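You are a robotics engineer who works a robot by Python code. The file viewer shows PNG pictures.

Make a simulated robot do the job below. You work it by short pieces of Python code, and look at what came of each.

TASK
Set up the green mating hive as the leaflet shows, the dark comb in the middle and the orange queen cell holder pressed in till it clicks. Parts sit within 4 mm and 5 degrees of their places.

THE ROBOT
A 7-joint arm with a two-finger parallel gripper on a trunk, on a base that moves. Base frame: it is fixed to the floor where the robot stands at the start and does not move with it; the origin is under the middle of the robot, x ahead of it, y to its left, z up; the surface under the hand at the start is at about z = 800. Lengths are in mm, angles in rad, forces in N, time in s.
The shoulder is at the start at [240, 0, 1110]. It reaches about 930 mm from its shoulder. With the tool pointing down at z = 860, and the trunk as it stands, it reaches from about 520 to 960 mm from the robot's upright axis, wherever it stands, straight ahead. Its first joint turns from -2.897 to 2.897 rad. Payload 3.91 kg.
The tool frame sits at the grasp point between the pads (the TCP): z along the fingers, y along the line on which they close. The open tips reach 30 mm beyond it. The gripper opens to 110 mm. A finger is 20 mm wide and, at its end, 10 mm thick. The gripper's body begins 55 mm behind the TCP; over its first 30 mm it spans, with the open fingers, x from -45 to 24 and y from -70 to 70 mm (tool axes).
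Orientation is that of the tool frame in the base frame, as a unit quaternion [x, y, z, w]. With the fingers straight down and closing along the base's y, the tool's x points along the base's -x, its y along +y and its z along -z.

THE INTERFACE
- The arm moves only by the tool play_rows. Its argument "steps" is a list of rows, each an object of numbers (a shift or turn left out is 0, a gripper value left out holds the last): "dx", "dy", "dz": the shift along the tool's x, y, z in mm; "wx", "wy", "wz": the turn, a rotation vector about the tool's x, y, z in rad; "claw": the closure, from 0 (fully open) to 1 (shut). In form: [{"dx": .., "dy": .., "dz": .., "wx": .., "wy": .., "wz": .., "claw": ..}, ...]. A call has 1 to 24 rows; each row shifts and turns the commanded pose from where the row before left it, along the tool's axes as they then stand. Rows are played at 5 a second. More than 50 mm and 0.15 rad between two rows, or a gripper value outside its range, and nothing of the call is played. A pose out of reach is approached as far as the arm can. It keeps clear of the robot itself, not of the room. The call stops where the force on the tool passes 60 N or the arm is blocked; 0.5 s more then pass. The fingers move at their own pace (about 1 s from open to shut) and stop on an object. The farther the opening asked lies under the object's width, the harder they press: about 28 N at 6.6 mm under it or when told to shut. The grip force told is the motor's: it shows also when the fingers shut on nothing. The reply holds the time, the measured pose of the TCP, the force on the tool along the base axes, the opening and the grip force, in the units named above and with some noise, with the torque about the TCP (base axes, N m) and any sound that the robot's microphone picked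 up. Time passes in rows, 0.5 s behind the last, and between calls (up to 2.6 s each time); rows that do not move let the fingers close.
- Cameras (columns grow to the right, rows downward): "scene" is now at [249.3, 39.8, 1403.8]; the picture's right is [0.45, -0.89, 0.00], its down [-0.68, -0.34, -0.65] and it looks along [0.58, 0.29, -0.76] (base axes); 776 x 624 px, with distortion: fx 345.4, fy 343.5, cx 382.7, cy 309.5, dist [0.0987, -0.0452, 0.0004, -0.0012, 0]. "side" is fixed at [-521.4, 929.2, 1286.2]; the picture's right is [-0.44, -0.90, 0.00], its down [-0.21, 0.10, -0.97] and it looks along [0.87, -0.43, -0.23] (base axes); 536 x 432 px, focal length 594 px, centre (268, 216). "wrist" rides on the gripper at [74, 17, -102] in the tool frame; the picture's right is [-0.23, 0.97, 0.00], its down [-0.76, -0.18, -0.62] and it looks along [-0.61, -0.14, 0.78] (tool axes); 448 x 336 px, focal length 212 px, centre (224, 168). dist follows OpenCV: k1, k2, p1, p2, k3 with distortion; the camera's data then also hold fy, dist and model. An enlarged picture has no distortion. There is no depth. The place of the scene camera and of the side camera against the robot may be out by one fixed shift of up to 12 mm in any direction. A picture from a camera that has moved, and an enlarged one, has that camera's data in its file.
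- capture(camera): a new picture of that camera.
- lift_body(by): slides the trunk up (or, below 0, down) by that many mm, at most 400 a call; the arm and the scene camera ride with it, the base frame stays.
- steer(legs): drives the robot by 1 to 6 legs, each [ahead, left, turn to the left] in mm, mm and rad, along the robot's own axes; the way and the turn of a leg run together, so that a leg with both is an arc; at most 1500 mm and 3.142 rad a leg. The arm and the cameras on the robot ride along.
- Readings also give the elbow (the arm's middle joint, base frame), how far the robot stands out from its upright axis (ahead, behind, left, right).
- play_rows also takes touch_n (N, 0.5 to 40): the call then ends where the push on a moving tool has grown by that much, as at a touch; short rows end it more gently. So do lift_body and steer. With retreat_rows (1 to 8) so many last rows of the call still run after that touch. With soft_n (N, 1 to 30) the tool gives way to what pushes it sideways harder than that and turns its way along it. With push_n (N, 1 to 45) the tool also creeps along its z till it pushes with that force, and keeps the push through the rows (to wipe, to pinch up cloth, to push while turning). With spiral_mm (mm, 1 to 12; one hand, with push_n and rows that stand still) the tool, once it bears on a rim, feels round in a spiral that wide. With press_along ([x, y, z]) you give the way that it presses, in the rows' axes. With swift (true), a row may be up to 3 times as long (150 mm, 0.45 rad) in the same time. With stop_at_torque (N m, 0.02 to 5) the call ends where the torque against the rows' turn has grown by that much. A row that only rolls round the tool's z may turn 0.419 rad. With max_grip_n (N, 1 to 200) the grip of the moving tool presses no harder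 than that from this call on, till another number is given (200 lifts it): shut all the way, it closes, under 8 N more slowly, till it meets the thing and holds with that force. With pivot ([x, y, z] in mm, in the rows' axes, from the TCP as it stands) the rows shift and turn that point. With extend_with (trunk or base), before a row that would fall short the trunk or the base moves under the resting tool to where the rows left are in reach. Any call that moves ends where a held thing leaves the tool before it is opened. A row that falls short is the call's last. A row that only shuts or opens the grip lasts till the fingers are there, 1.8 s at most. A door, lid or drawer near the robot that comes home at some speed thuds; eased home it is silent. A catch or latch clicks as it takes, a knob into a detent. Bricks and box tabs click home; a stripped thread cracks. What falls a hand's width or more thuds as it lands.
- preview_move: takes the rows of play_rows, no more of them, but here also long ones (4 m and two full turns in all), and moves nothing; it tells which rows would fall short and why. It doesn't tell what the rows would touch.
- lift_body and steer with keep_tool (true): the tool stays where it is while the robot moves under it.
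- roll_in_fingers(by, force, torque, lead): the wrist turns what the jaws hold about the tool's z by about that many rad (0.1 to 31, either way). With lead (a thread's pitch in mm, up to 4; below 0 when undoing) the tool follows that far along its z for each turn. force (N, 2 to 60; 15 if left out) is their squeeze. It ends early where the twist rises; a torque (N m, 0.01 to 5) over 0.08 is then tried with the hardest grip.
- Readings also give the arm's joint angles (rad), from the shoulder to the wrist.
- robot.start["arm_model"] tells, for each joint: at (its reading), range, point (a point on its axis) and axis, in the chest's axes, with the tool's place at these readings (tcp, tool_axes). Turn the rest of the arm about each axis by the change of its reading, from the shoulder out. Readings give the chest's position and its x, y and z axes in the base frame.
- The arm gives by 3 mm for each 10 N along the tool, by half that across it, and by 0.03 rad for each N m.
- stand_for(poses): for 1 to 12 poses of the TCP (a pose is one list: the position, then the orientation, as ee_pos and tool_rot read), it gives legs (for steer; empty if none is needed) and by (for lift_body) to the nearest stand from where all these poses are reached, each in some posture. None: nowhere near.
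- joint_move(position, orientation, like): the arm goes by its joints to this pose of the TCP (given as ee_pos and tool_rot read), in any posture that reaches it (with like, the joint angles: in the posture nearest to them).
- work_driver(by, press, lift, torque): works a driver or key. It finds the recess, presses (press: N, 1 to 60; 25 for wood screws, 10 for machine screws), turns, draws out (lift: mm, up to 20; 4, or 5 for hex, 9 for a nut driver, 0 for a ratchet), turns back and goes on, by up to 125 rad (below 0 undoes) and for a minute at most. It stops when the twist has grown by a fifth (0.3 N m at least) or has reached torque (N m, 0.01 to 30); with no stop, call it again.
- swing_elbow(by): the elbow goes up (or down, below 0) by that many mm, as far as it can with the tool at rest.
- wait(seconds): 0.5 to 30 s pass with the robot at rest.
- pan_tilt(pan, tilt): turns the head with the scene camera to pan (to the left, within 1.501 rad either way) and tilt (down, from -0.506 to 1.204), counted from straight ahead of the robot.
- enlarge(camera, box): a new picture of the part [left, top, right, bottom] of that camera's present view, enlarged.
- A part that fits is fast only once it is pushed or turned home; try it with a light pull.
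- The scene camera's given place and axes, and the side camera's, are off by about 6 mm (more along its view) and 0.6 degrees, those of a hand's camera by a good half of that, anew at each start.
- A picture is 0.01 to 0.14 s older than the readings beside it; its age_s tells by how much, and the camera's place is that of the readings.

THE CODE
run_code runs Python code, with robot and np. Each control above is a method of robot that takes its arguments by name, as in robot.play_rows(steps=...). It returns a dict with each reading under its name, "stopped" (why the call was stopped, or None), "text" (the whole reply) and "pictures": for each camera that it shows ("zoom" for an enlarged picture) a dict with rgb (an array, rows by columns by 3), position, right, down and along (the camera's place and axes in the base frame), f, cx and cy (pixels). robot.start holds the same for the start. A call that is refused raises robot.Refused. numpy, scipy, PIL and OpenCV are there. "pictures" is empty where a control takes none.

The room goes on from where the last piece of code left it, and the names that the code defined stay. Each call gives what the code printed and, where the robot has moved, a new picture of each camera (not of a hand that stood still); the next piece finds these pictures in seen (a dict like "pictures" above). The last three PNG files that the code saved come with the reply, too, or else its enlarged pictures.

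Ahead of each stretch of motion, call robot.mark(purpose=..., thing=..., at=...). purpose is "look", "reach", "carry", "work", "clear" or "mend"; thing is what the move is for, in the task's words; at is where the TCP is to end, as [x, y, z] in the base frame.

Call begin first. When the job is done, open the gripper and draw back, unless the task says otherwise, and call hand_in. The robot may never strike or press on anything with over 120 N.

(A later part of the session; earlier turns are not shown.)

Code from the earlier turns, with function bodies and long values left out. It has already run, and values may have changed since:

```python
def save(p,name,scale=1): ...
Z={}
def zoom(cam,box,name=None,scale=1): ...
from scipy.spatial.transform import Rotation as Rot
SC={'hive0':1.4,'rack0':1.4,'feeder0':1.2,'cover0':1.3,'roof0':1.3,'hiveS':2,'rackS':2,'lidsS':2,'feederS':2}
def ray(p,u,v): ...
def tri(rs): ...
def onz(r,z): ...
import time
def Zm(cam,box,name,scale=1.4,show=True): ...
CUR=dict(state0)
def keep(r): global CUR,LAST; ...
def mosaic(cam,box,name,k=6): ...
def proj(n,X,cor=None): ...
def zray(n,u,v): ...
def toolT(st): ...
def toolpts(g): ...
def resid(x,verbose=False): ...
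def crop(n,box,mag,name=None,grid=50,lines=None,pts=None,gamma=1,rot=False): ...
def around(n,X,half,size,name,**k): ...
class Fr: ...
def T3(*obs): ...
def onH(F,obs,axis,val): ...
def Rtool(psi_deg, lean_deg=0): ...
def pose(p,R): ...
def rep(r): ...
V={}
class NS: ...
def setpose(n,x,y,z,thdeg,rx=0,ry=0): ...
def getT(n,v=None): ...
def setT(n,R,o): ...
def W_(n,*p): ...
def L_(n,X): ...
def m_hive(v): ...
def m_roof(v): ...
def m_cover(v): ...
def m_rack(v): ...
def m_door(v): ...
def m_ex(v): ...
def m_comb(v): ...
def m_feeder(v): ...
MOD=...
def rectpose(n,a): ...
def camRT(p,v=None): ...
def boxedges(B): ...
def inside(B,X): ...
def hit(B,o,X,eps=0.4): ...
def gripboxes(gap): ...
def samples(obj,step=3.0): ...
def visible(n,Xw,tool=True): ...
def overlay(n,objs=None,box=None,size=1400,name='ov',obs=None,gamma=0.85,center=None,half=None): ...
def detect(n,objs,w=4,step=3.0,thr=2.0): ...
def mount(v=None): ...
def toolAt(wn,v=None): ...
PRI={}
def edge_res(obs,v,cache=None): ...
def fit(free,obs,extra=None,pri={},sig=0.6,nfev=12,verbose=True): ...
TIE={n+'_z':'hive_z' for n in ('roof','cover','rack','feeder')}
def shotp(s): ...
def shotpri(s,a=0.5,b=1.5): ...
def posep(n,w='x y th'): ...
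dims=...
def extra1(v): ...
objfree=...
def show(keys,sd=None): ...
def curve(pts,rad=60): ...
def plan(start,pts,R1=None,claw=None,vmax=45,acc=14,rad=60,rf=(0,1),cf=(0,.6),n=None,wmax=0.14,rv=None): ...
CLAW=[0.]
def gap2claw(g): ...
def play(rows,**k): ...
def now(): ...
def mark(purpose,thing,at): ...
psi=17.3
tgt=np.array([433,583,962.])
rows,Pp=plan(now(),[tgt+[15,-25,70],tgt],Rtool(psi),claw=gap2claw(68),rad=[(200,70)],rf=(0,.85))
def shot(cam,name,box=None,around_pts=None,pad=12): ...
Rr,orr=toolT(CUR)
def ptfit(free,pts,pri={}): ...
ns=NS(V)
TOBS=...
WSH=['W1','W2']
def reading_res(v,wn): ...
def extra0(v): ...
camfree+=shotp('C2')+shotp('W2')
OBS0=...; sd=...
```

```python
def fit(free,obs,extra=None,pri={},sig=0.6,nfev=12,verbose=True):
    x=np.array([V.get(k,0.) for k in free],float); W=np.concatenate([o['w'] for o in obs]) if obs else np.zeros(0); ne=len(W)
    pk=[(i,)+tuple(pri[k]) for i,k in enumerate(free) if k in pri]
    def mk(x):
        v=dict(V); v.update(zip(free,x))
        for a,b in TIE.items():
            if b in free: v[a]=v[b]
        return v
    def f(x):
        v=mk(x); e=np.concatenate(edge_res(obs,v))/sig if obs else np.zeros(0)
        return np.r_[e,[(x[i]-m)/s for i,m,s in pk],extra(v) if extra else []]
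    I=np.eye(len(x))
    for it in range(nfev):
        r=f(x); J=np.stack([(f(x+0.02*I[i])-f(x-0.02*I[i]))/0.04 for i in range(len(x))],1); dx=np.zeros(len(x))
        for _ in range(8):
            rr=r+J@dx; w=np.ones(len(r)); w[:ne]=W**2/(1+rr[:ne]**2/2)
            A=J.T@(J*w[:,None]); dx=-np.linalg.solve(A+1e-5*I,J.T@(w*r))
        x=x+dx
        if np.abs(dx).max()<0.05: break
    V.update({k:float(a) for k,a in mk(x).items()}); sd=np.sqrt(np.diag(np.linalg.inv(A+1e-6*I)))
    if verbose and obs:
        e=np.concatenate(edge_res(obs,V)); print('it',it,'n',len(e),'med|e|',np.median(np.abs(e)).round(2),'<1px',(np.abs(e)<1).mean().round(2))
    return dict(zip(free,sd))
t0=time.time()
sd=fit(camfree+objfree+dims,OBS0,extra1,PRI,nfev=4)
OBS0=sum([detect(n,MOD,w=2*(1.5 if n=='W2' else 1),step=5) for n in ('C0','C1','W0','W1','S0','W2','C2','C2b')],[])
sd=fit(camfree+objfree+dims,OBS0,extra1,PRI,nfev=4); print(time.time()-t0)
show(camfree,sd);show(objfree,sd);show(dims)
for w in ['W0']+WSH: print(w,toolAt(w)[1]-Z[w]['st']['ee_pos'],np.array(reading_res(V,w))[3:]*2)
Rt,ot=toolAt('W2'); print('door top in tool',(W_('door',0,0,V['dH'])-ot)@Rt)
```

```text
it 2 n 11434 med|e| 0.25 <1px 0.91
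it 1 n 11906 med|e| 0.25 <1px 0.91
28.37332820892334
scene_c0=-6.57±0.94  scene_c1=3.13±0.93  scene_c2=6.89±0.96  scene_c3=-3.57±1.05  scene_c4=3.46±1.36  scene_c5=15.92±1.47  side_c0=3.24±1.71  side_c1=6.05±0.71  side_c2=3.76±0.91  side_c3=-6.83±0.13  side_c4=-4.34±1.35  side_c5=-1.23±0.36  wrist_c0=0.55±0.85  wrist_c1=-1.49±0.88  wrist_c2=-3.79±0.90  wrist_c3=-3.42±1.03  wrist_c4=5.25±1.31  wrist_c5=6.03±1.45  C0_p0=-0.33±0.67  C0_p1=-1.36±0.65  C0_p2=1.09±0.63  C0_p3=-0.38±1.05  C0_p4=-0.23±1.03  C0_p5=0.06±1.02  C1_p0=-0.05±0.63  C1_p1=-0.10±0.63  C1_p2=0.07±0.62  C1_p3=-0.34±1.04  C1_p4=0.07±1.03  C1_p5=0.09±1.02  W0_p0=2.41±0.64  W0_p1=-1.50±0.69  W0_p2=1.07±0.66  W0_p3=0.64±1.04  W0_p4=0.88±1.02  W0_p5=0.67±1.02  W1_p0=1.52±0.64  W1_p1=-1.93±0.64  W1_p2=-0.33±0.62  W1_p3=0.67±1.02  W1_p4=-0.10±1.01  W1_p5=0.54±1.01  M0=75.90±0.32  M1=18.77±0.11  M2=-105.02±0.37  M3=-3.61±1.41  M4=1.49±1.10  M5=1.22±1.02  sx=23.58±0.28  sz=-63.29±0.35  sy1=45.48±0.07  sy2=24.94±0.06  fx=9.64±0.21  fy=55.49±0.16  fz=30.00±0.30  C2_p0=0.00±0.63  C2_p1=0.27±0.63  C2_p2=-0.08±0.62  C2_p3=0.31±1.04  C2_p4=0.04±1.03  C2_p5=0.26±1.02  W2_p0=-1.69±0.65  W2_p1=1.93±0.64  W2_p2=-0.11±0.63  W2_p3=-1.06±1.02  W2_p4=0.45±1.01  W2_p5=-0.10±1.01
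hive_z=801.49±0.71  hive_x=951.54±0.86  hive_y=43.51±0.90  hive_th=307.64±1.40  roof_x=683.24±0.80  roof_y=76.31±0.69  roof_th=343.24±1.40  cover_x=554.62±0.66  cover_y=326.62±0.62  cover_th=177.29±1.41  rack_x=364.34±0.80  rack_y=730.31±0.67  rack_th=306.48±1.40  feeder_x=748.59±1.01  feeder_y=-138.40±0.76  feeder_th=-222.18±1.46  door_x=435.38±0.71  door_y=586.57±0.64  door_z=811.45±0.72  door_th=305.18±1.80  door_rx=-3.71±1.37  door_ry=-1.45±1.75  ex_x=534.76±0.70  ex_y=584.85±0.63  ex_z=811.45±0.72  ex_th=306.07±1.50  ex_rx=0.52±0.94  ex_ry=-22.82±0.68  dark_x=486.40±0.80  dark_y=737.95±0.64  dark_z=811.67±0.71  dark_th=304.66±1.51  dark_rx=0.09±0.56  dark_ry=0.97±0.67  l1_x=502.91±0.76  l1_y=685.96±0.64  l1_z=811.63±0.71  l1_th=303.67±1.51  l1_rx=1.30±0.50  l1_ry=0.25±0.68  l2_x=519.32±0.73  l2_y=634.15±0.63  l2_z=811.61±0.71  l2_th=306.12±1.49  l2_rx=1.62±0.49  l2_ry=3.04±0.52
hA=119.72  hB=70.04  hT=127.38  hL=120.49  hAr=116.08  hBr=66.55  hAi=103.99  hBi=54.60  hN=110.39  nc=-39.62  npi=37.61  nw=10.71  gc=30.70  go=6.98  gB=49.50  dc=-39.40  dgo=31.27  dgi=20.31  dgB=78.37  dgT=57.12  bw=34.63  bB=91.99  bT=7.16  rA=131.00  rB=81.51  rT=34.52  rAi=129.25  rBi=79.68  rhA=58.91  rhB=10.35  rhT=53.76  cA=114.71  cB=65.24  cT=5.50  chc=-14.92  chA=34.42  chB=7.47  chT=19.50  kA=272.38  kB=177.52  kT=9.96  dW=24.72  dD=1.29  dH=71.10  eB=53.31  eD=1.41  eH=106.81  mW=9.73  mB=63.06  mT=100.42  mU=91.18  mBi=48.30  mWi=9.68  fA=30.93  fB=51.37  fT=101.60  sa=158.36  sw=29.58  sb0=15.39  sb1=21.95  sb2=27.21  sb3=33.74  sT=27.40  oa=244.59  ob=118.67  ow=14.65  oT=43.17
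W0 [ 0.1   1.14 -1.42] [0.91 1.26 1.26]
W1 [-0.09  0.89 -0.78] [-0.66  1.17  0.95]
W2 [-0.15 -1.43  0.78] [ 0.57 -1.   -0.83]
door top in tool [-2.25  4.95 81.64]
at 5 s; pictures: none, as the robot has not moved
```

```python
def grasp_pose(ob,pt,tool_pt,yaw=0,lean=0,level=True):
    R,o=getT(ob); X=W_(ob,pt); th=np.degrees(V[ob+'_th']/1000)
    Rg=Rtool(th+yaw,lean)
    if not level: Rg=R@Rot.from_euler('z',np.pi/2-np.radians(th)).as_matrix()@Rg
    return Rg,X-Rg@np.array(tool_pt,float)
Rg,pg=grasp_pose('door',(0,0,V['dH']-15),(-6.9,0,30),lean=2,level=False)
print(pg,Rg)
st=toolAt('W2')
rows,Pp=plan(st,[pg+[0,0,35],pg],Rg,vmax=22,acc=9,rad=30,rf=(0,.7),claw=gap2claw(60))
print(len(rows),Pp)
mark('reach','red door slide',pg)
r=play(rows)
print('reading-target',now()[1]-pg,Rot.from_matrix(now()[0]@Rg.T).as_rotvec()*1000)
def snapW(name,box,objs,free_extra=[],w=(12,5,2.5),guess=None):
    q=shot('wrist',name,box)
    return q
def relocate(name,objs,ws=(10,5,2.5),pri=None,step=2.5):
    for w in ws:
        ob=detect(name,objs,w=w,step=step); sd=fit(shotp(name),ob,pri=pri or shotpri(name,1.5,2),verbose=(w==ws[-1]),sig=max(.6,w/5))
    show(shotp(name),sd); R,o=toolAt(name); Rr,orr=toolT(Z[name]['st']); print('vision-reading',o-orr,Rot.from_matrix(R@Rr.T).as_rotvec()*1000)
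    return ob
shot('wrist','W3',[0,0,448,225])
for i in range(6): V[f'W3_p{i}']=V[f'W2_p{i}']
overlay('W3',name='o1',size=1600)
```

```text
[428.07 584.4  897.32] [[-0.95 -0.3   0.03]
 [-0.3   0.95  0.01]
 [-0.03 -0.   -1.  ]]
6 [[434.2  581.69 959.85]
 [431.95 582.68 948.23]
 [429.5  583.77 930.27]
 [428.25 584.32 912.17]
 [428.07 584.4  901.04]
 [428.07 584.4  897.32]]
stop: None | pos [427.4, 585.7, 897.1] rot [-0.153, 0.988, 0.002, 0.016] F [0.0, -0.1, 0.0] T [0.02, -0.02, 0.0] gap 60.4 gf 0.0
    {'clock': 6.4, 'joint angles': [-0.541, 1.74, -1.719, 1.904, -1.482, 1.396, -1.025], 'elbow': [663.7, 323.1, 1168.3], "joints allow a turn about the tool's z of": [4.014, -1.92], 'trunk travel left (down, up)': [-625.0, 57.0], 'robot x, y, heading': [135.5, 110.1, 0.003], 'chest position': [275.6, 111.9, 1109.9]}
reading-target [-0.67  1.3  -0.22] [ 0.8  -0.84  2.08]
at 6 s; pictures: scene, wrist, side, o1.png
```

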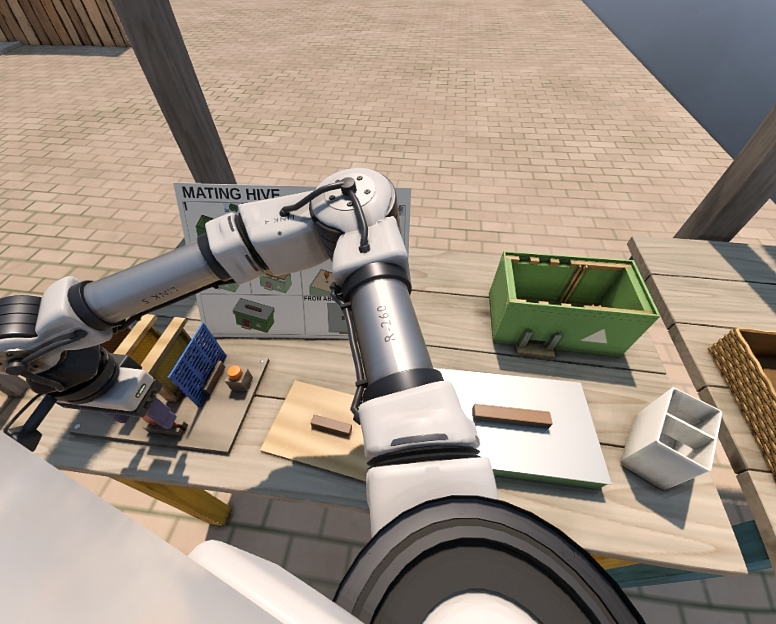

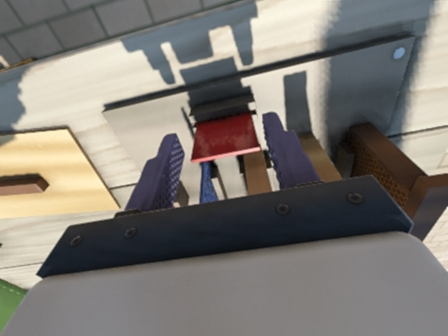

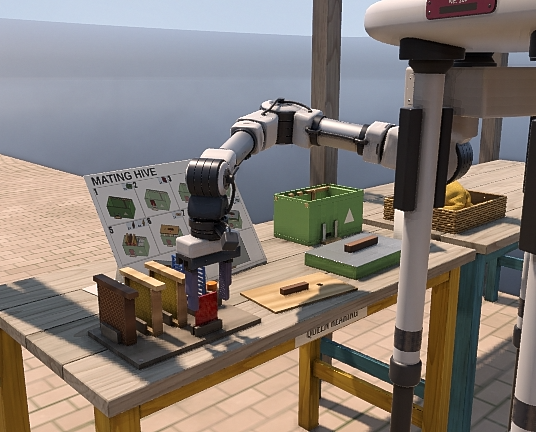

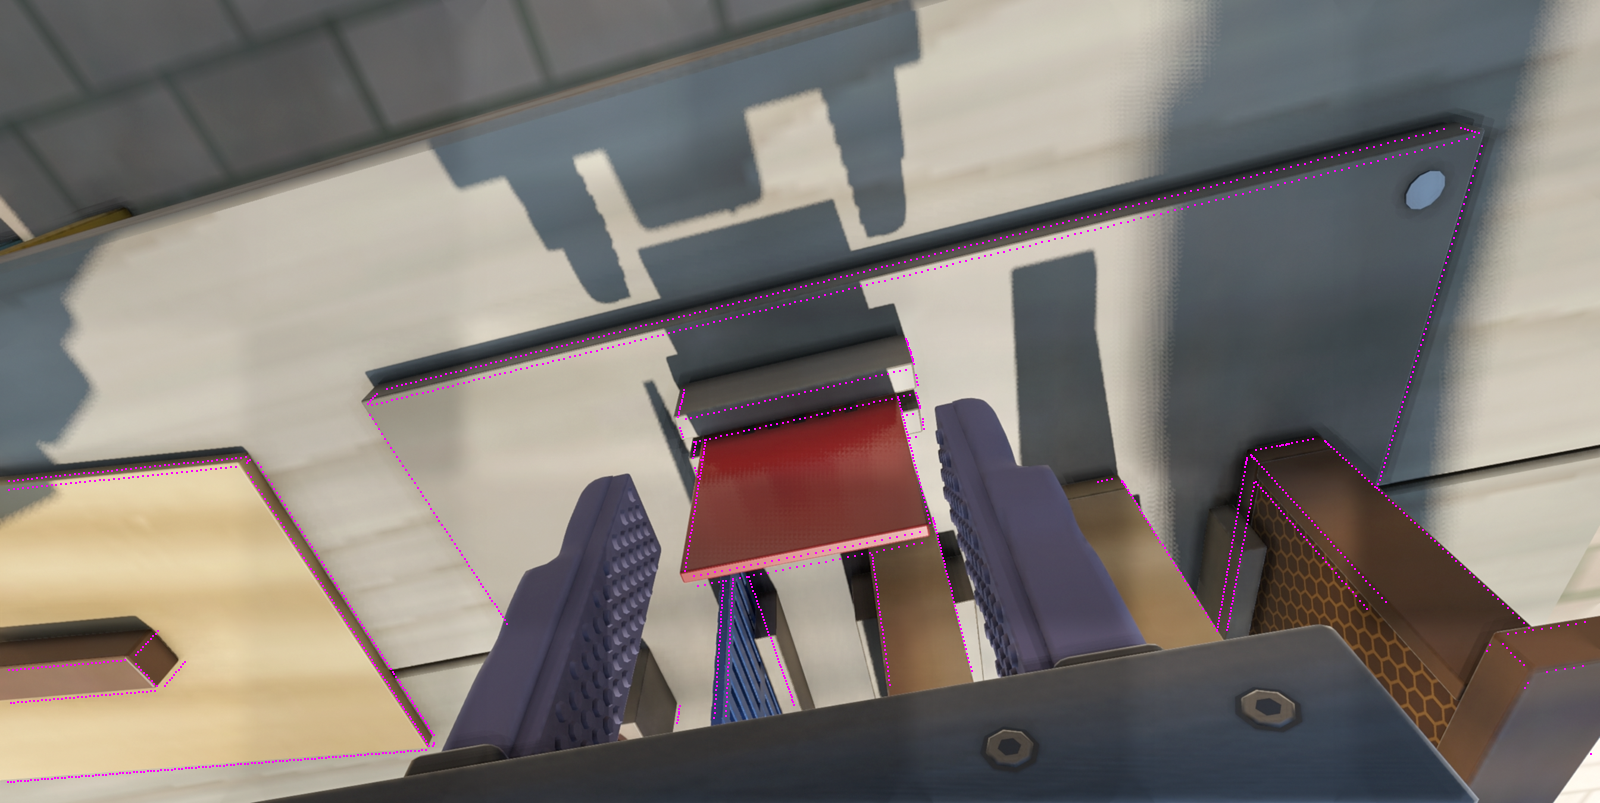

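```python
STAT=['rack','door','ex','dark','l1','l2','cover']
ob3=relocate('W3',STAT,ws=(14,7,3))
Rt,ot=toolAt('W3')
for h in (0,15): print('door mid-plane',h,'below top, in tool',(W_('door',0,0,V['dH']-h)-ot)@Rt)
print(Rot.from_matrix(Rt@Rg.T).as_rotvec()*1000)
shot('side','S3',[170,215,245,330]); shot('scene','C3',[90,350,220,450])
fit(shotp('C3'),detect('C3',STAT,w=5),pri=shotpri('C3',1,1.5))
tp=lambda w,g:[toolAt(w)[1]+toolAt(w)[0]@np.array([x,s*g/2,z]) for x in (-10,10) for s in (1,-1) for z in (30,15)]
around('S3',W_('door',0,0,70),(150,150),1000,'o2',pts=tp('W3',61.4)); around('C3',W_('door',0,0,70),(220,170),1100,'o3',pts=tp('W3',61.4)); around('W3',W_('door',0,0,60),(420,280),1400,'o1',pts=tp('W3',61.4))
```

```text
it 1 n 867 med|e| 0.49 <1px 0.84
W3_p0=-1.11±0.05  W3_p1=2.78±0.07  W3_p2=0.72±0.03  W3_p3=-1.27±0.38  W3_p4=1.84±0.19  W3_p5=-1.03±0.14
vision-reading [ 0.52 -2.21  0.59] [-1.52 -0.18 -1.04]
door mid-plane 0 below top, in tool [-7.82  0.82 15.4 ]
door mid-plane 15 below top, in tool [-7.29  0.84 30.39]
[-0.72 -1.02  1.04]
it 1 n 396 med|e| 0.26 <1px 0.95
at 6 s; pictures: o2.png, o3.png, o1.png
```

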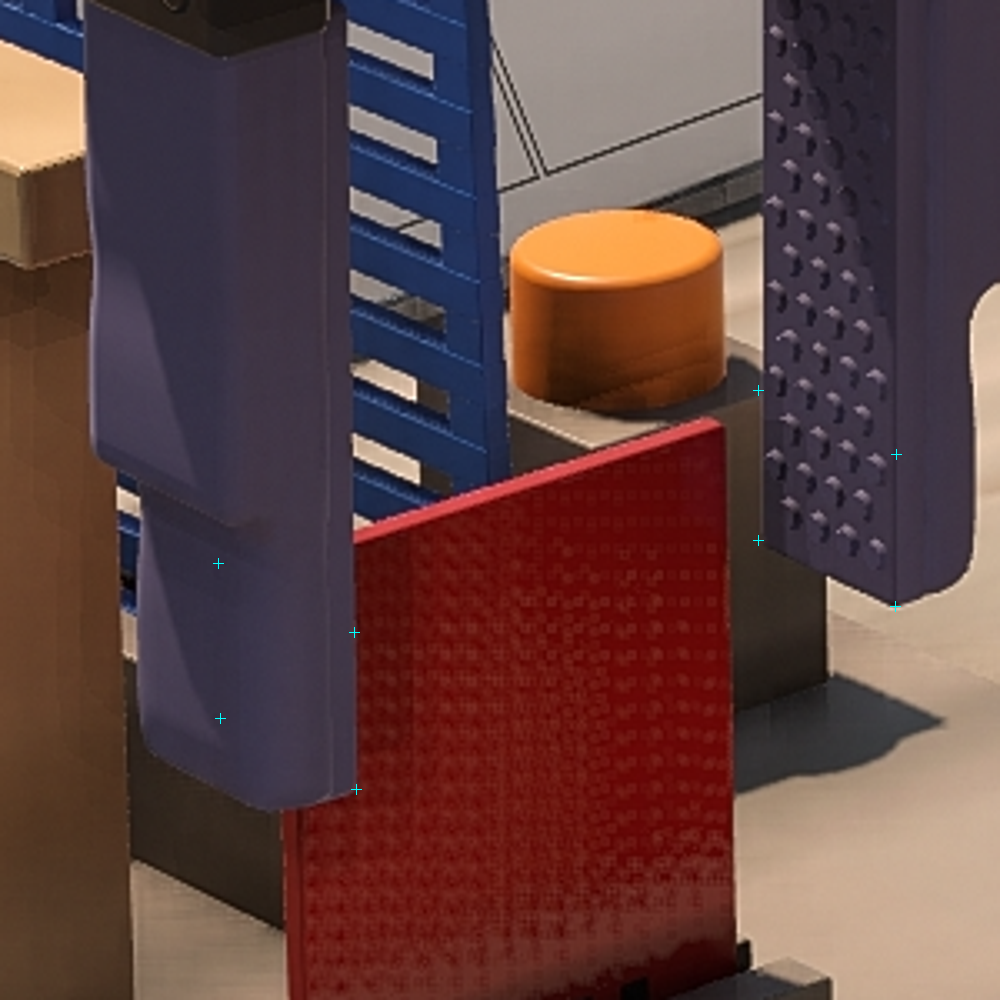

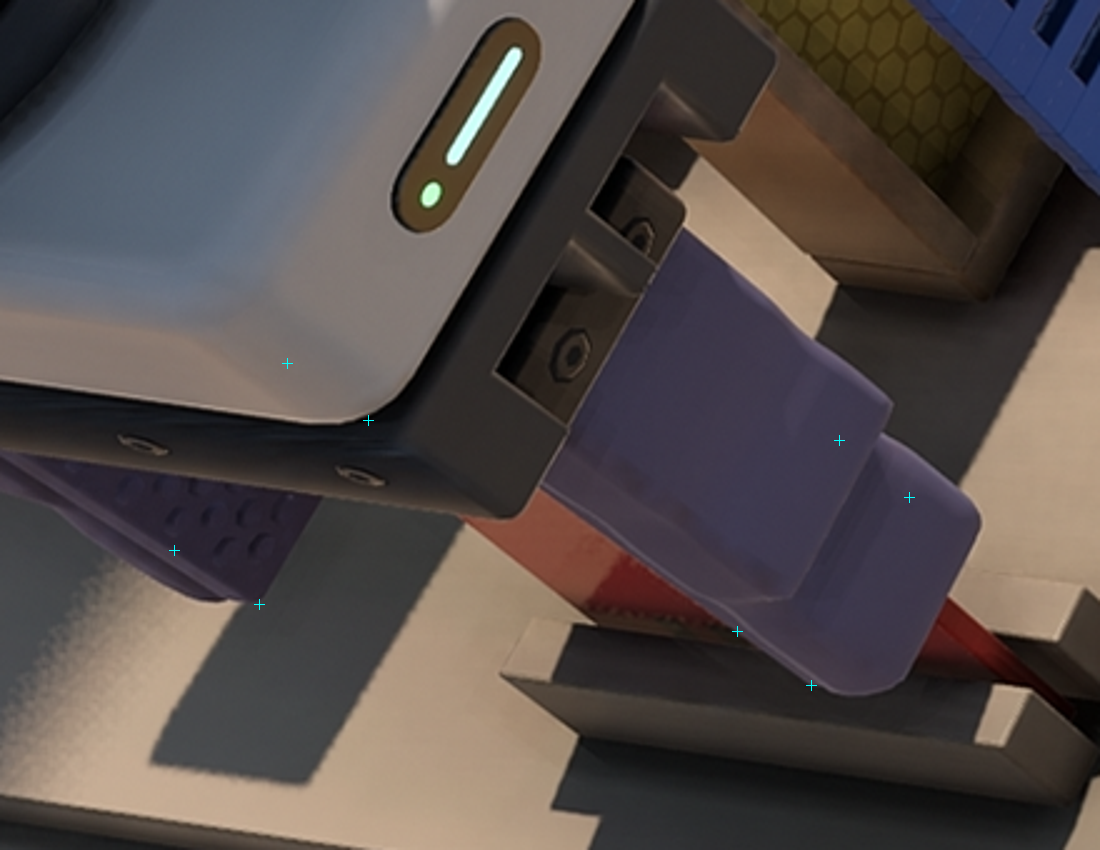

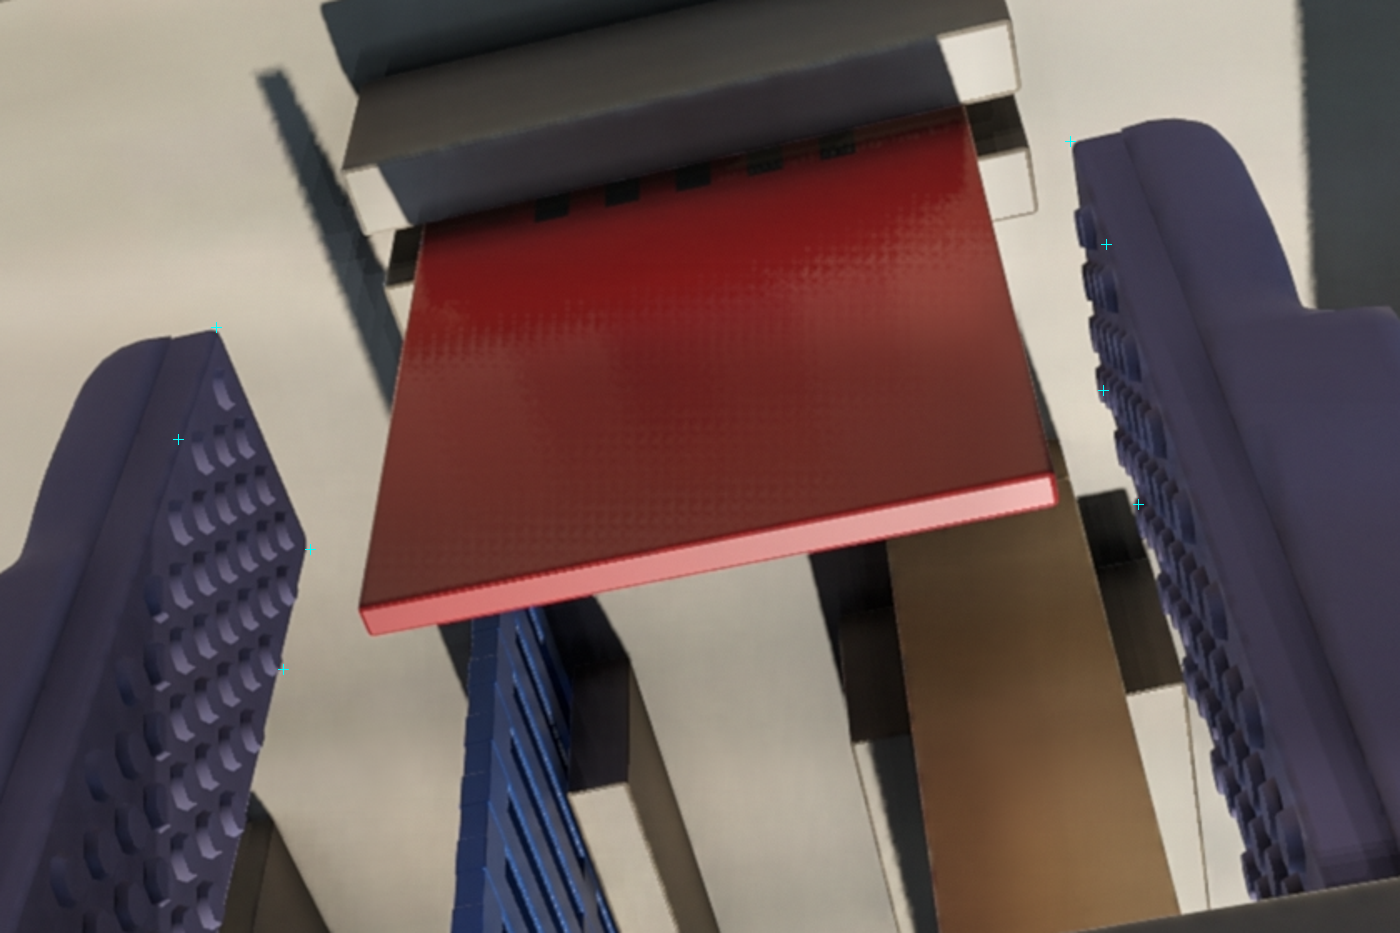

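```python
r=play([{'dx':-0.5,'dy':0.8},{'claw':1.0}],max_grip_n=10)
shot('wrist','W4',[0,0,448,225])
for i in range(6): V[f'W4_p{i}']=V[f'W3_p{i}']
ob=relocate('W4',['rack','ex','dark','l1','l2','cover'],ws=(14,7,3))
def fitobj(ob,names,ws=(8,4,2),pri=None,step=1.5,free='x y z th rx ry'):
    pri=pri or {k:(V[k],3 if k[-2]=='_' else 30) for k in posep(ob,free)}
    for w in ws:
        o=sum([detect(n,[ob],w=w*(1 if Z[n]['cam']=='wrist' else .7),step=step) for n in names],[])
        sd=fit(posep(ob,free),o,pri=pri,verbose=(w==ws[-1]),sig=max(.6,w/5))
    show(posep(ob,free),sd); return o
show(posep('door','x y z th rx ry'))
fitobj('door',['W4'])
Rt,ot=toolAt('W4')
for h in (0,15): print('door mid-plane',h,'below top, in tool',(W_('door',0,0,V['dH']-h)-ot)@Rt)
overlay('W4',center=W_('door',0,0,60),half=(420,280),name='o1')
```

```text
stop: None | pos [427.0, 586.6, 897.1] rot [-0.153, 0.988, 0.001, 0.016] F [0.5, 0.0, 0.2] T [0.0, 0.02, 0.01] gap 49.6 gf 8.0
    {'clock': 7.9, 'joint angles': [-0.543, 1.74, -1.719, 1.899, -1.482, 1.396, -1.026], 'elbow': [661.9, 322.8, 1166.5], "joints allow a turn about the tool's z of": [4.014, -1.92], 'trunk travel left (down, up)': [-625.0, 57.0], 'robot x, y, heading': [135.5, 110.1, 0.003], 'chest position': [275.6, 111.9, 1109.9]}
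it 1 n 800 med|e| 0.45 <1px 0.84
W4_p0=-1.35±0.06  W4_p1=2.29±0.09  W4_p2=-0.48±0.03  W4_p3=-0.37±0.45  W4_p4=-0.05±0.22  W4_p5=0.39±0.15
vision-reading [ 1.06 -1.78  0.64] [ 0.31 -0.57 -1.21]
door_x=435.38  door_y=586.57  door_z=811.45  door_th=305.18  door_rx=-3.71  door_ry=-1.45
it 1 n 104 med|e| 0.34 <1px 0.95
door_x=434.83±0.39  door_y=587.16±0.10  door_z=811.30±0.42  door_th=309.10±3.50  door_rx=-9.38±8.61  door_ry=4.62±2.87
door mid-plane 0 below top, in tool [-7.32 -0.1  15.58]
door mid-plane 15 below top, in tool [-6.69  0.01 30.57]
at 8 s; pictures: scene, wrist, side, o1.png
```

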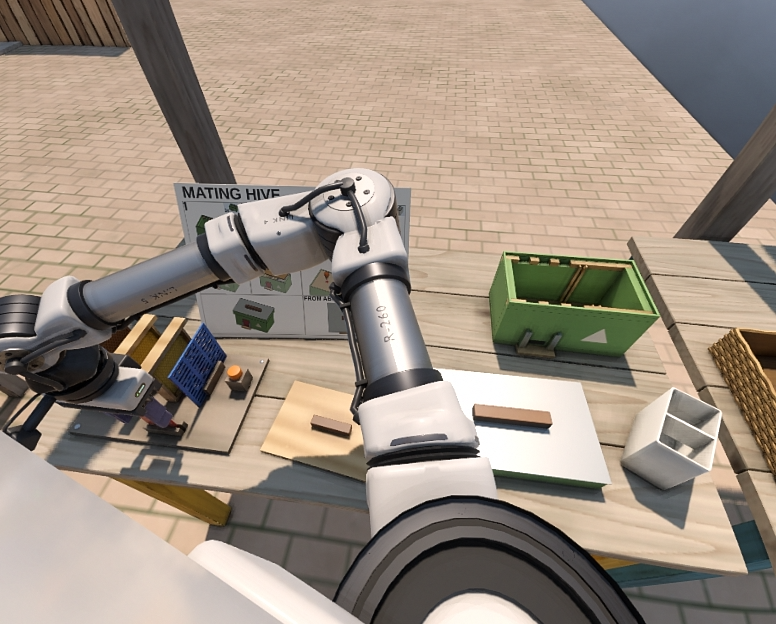

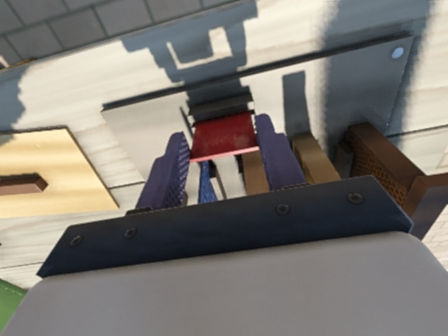

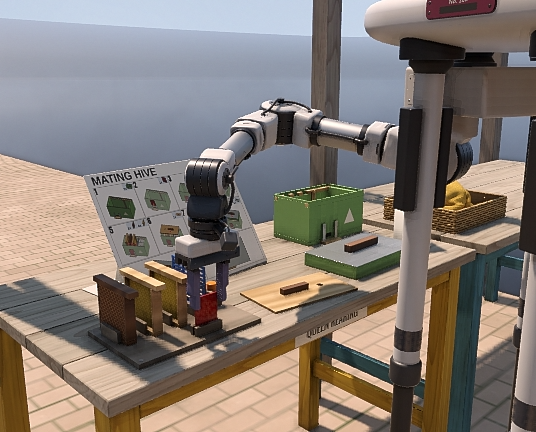

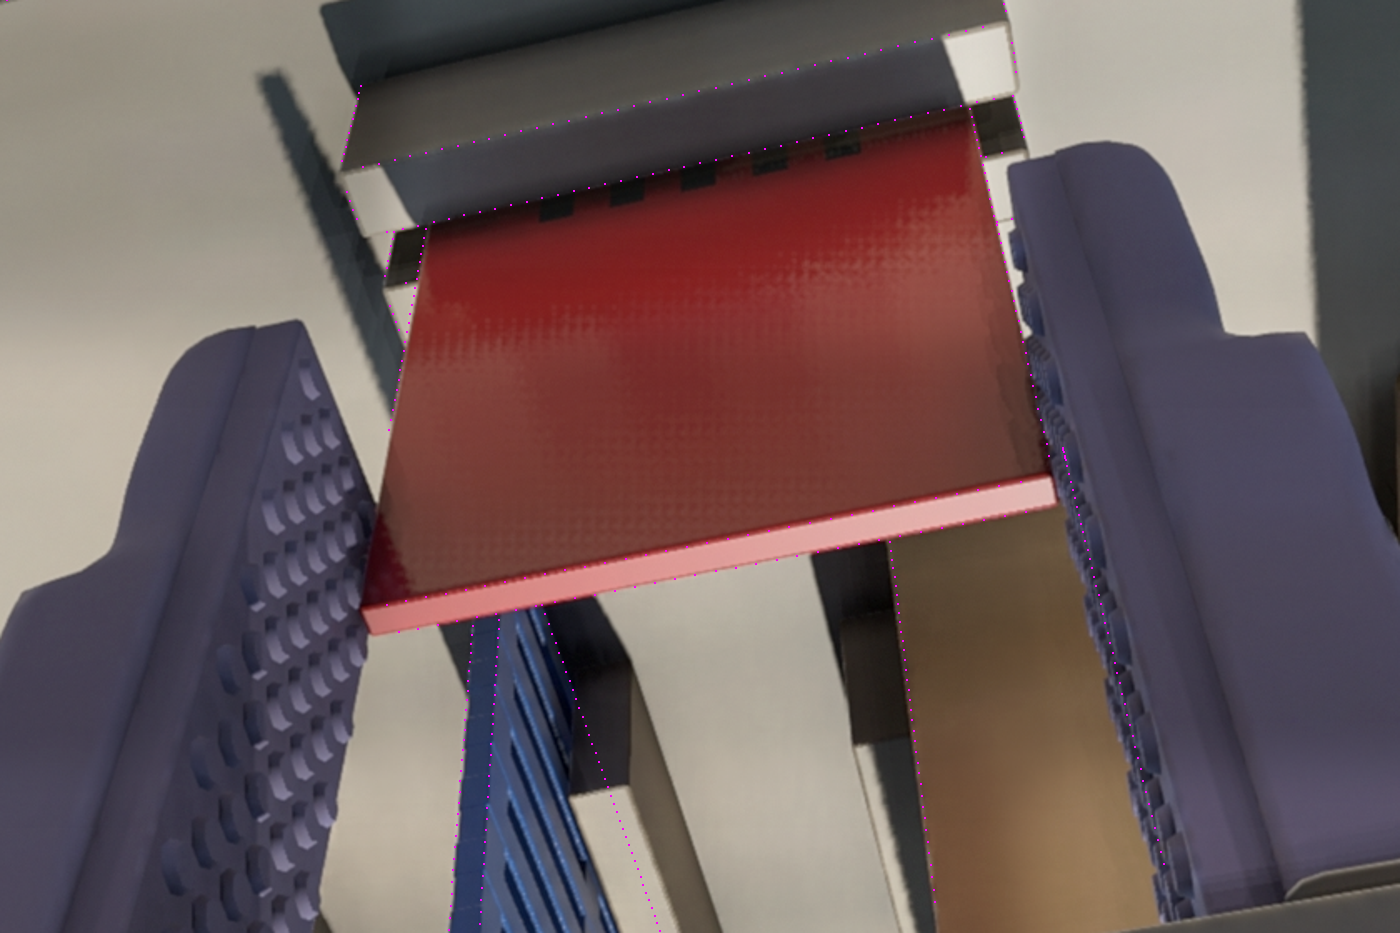

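```python
HELD={}
def hold(ob,w):
    Rt,ot=toolAt(w); R,o=getT(ob); HELD[ob]=(Rt.T@R,(o-ot)@Rt); return HELD[ob]
def follow(ob,T):
    Rh,oh=HELD[ob]; setT(ob,T[0]@Rh,T[1]+T[0]@oh)
def tool_for(ob,R,o):
    Rh,oh=HELD[ob]; Rt=R@Rh.T; return Rt,o-Rt@oh
def inhive(a,b,z,rx=0,yaw=0,ry=0):
    Rh,oh=getT('hive'); return Rh@Rot.from_euler('ZXY',[yaw,rx,ry],degrees=True).as_matrix(),W_('hive',a,b,z)
V['door_rx']=-5
hold('door','W4'); print(HELD['door'])
st=toolAt('W4')
Rg,pg=tool_for('door',*inhive(V['dc'],-79,72,rx=3))
print(Rg,pg)
bdir=getT('hive')[0][:,1]
rows,Pp=plan(st,[st[1]+[0,0,90],pg-bdir*45+[0,0,28],pg],Rg,rad=[(58,90),(120,50)],rf=(.25,.9),vmax=48,acc=12)
print(len(rows)); print(np.c_[L_('rack',Pp),L_('hive',Pp)]); print(robot.preview_move(steps=rows)['text'])
```

```text
(array([[-0.  , -1.  , -0.04],
       [-1.  ,  0.  , -0.01],
       [ 0.01,  0.04, -1.  ]]), array([-4.34,  0.43, 86.62]))
[[-0.95 -0.3   0.09]
 [-0.3   0.95  0.02]
 [-0.09 -0.01 -1.  ]] [852.71  53.69 959.37]
20
[[ 157.93   16.86  103.34 -674.42 -334.98  103.34]
 [ 157.93   16.86  122.27 -674.42 -334.98  122.27]
 [ 162.69   18.36  152.3  -669.66 -333.49  152.3 ]
 [ 193.17   27.94  178.71 -639.17 -323.93  178.71]
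 [ 237.54   41.9   186.12 -594.77 -310.02  186.12]
 [ 282.67   56.1   186.17 -549.63 -295.88  186.17]
 [ 327.8    70.3   186.15 -504.48 -281.74  186.15]
 [ 372.93   84.49  186.12 -459.34 -267.59  186.12]
 [ 418.06   98.69  186.1  -414.19 -253.45  186.1 ]
 [ 463.19  112.88  186.07 -369.05 -239.31  186.07]
 [ 508.32  127.08  186.04 -323.9  -225.16  186.04]
 [ 553.45  141.28  186.02 -278.75 -211.02  186.02]
 [ 598.58  155.47  185.99 -233.61 -196.87  185.99]
 [ 643.71  169.67  185.97 -188.46 -182.73  185.97]
 [ 688.8   183.97  185.87 -143.35 -168.48  185.87]
 [ 732.86  201.01  183.86  -99.28 -151.5   183.86]
 [ 768.34  221.33  178.15  -63.77 -131.22  178.15]
 [ 787.55  241.64  169.26  -44.53 -110.93  169.26]
 [ 792.32  256.44  160.99  -39.75  -96.13  160.99]
 [ 792.43  261.47  157.88  -39.64  -91.1   157.88]]
every row is in reach
at 8 s; pictures: scene, wrist, side
```

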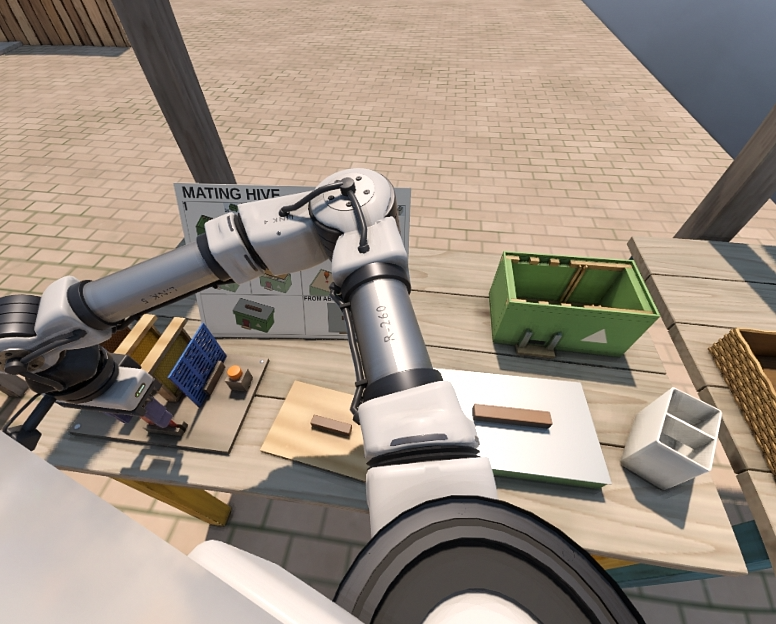

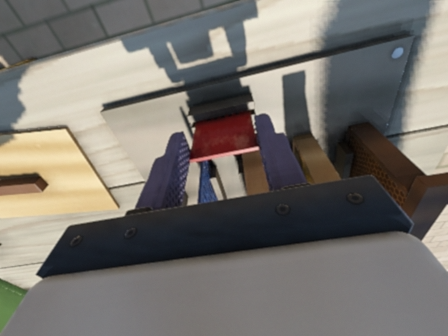

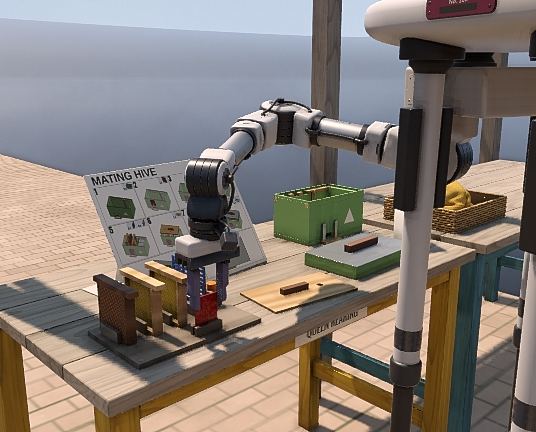

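```python
mark('carry','red door slide',pg-[0,0,64])
r=play(rows)
print('reading-target',now()[1]-pg,Rot.from_matrix(now()[0]@Rg.T).as_rotvec()*1000)
follow('door',now())
shot('wrist','W5',[60,0,400,225]); 
hp=[W_('hive',a,b,z) for a in (-120,120) for b in (-90,70) for z in (0,170)]
shot('scene','C5',around_pts=hp,pad=5); shot('side','S5',around_pts=hp,pad=5)
overlay('W5',name='o1',size=1500); overlay('C5',name='o2',size=1200); overlay('S5',name='o3',size=1000)
```

```text
stop: None | pos [853.8, 58.2, 958.1] rot [-0.152, 0.987, 0.003, 0.045] F [0.1, 0.1, 0.0] T [0.02, -0.03, -0.04] gap 49.5 gf 8.2
    {'clock': 12.5, 'joint angles': [1.089, 1.59, -1.449, 1.936, -1.562, 1.607, -2.602], 'elbow': [573.1, -192.0, 1122.6], "joints allow a turn about the tool's z of": [5.585, -0.349], 'trunk travel left (down, up)': [-625.0, 57.0], 'robot x, y, heading': [135.5, 110.1, 0.003], 'chest position': [275.0, 112.3, 1111.2]}
reading-target [ 1.09  4.51 -1.27] [-0.52 -0.14  1.09]
at 12 s; pictures: scene, wrist, side, o1.png, o2.png, o3.png
```

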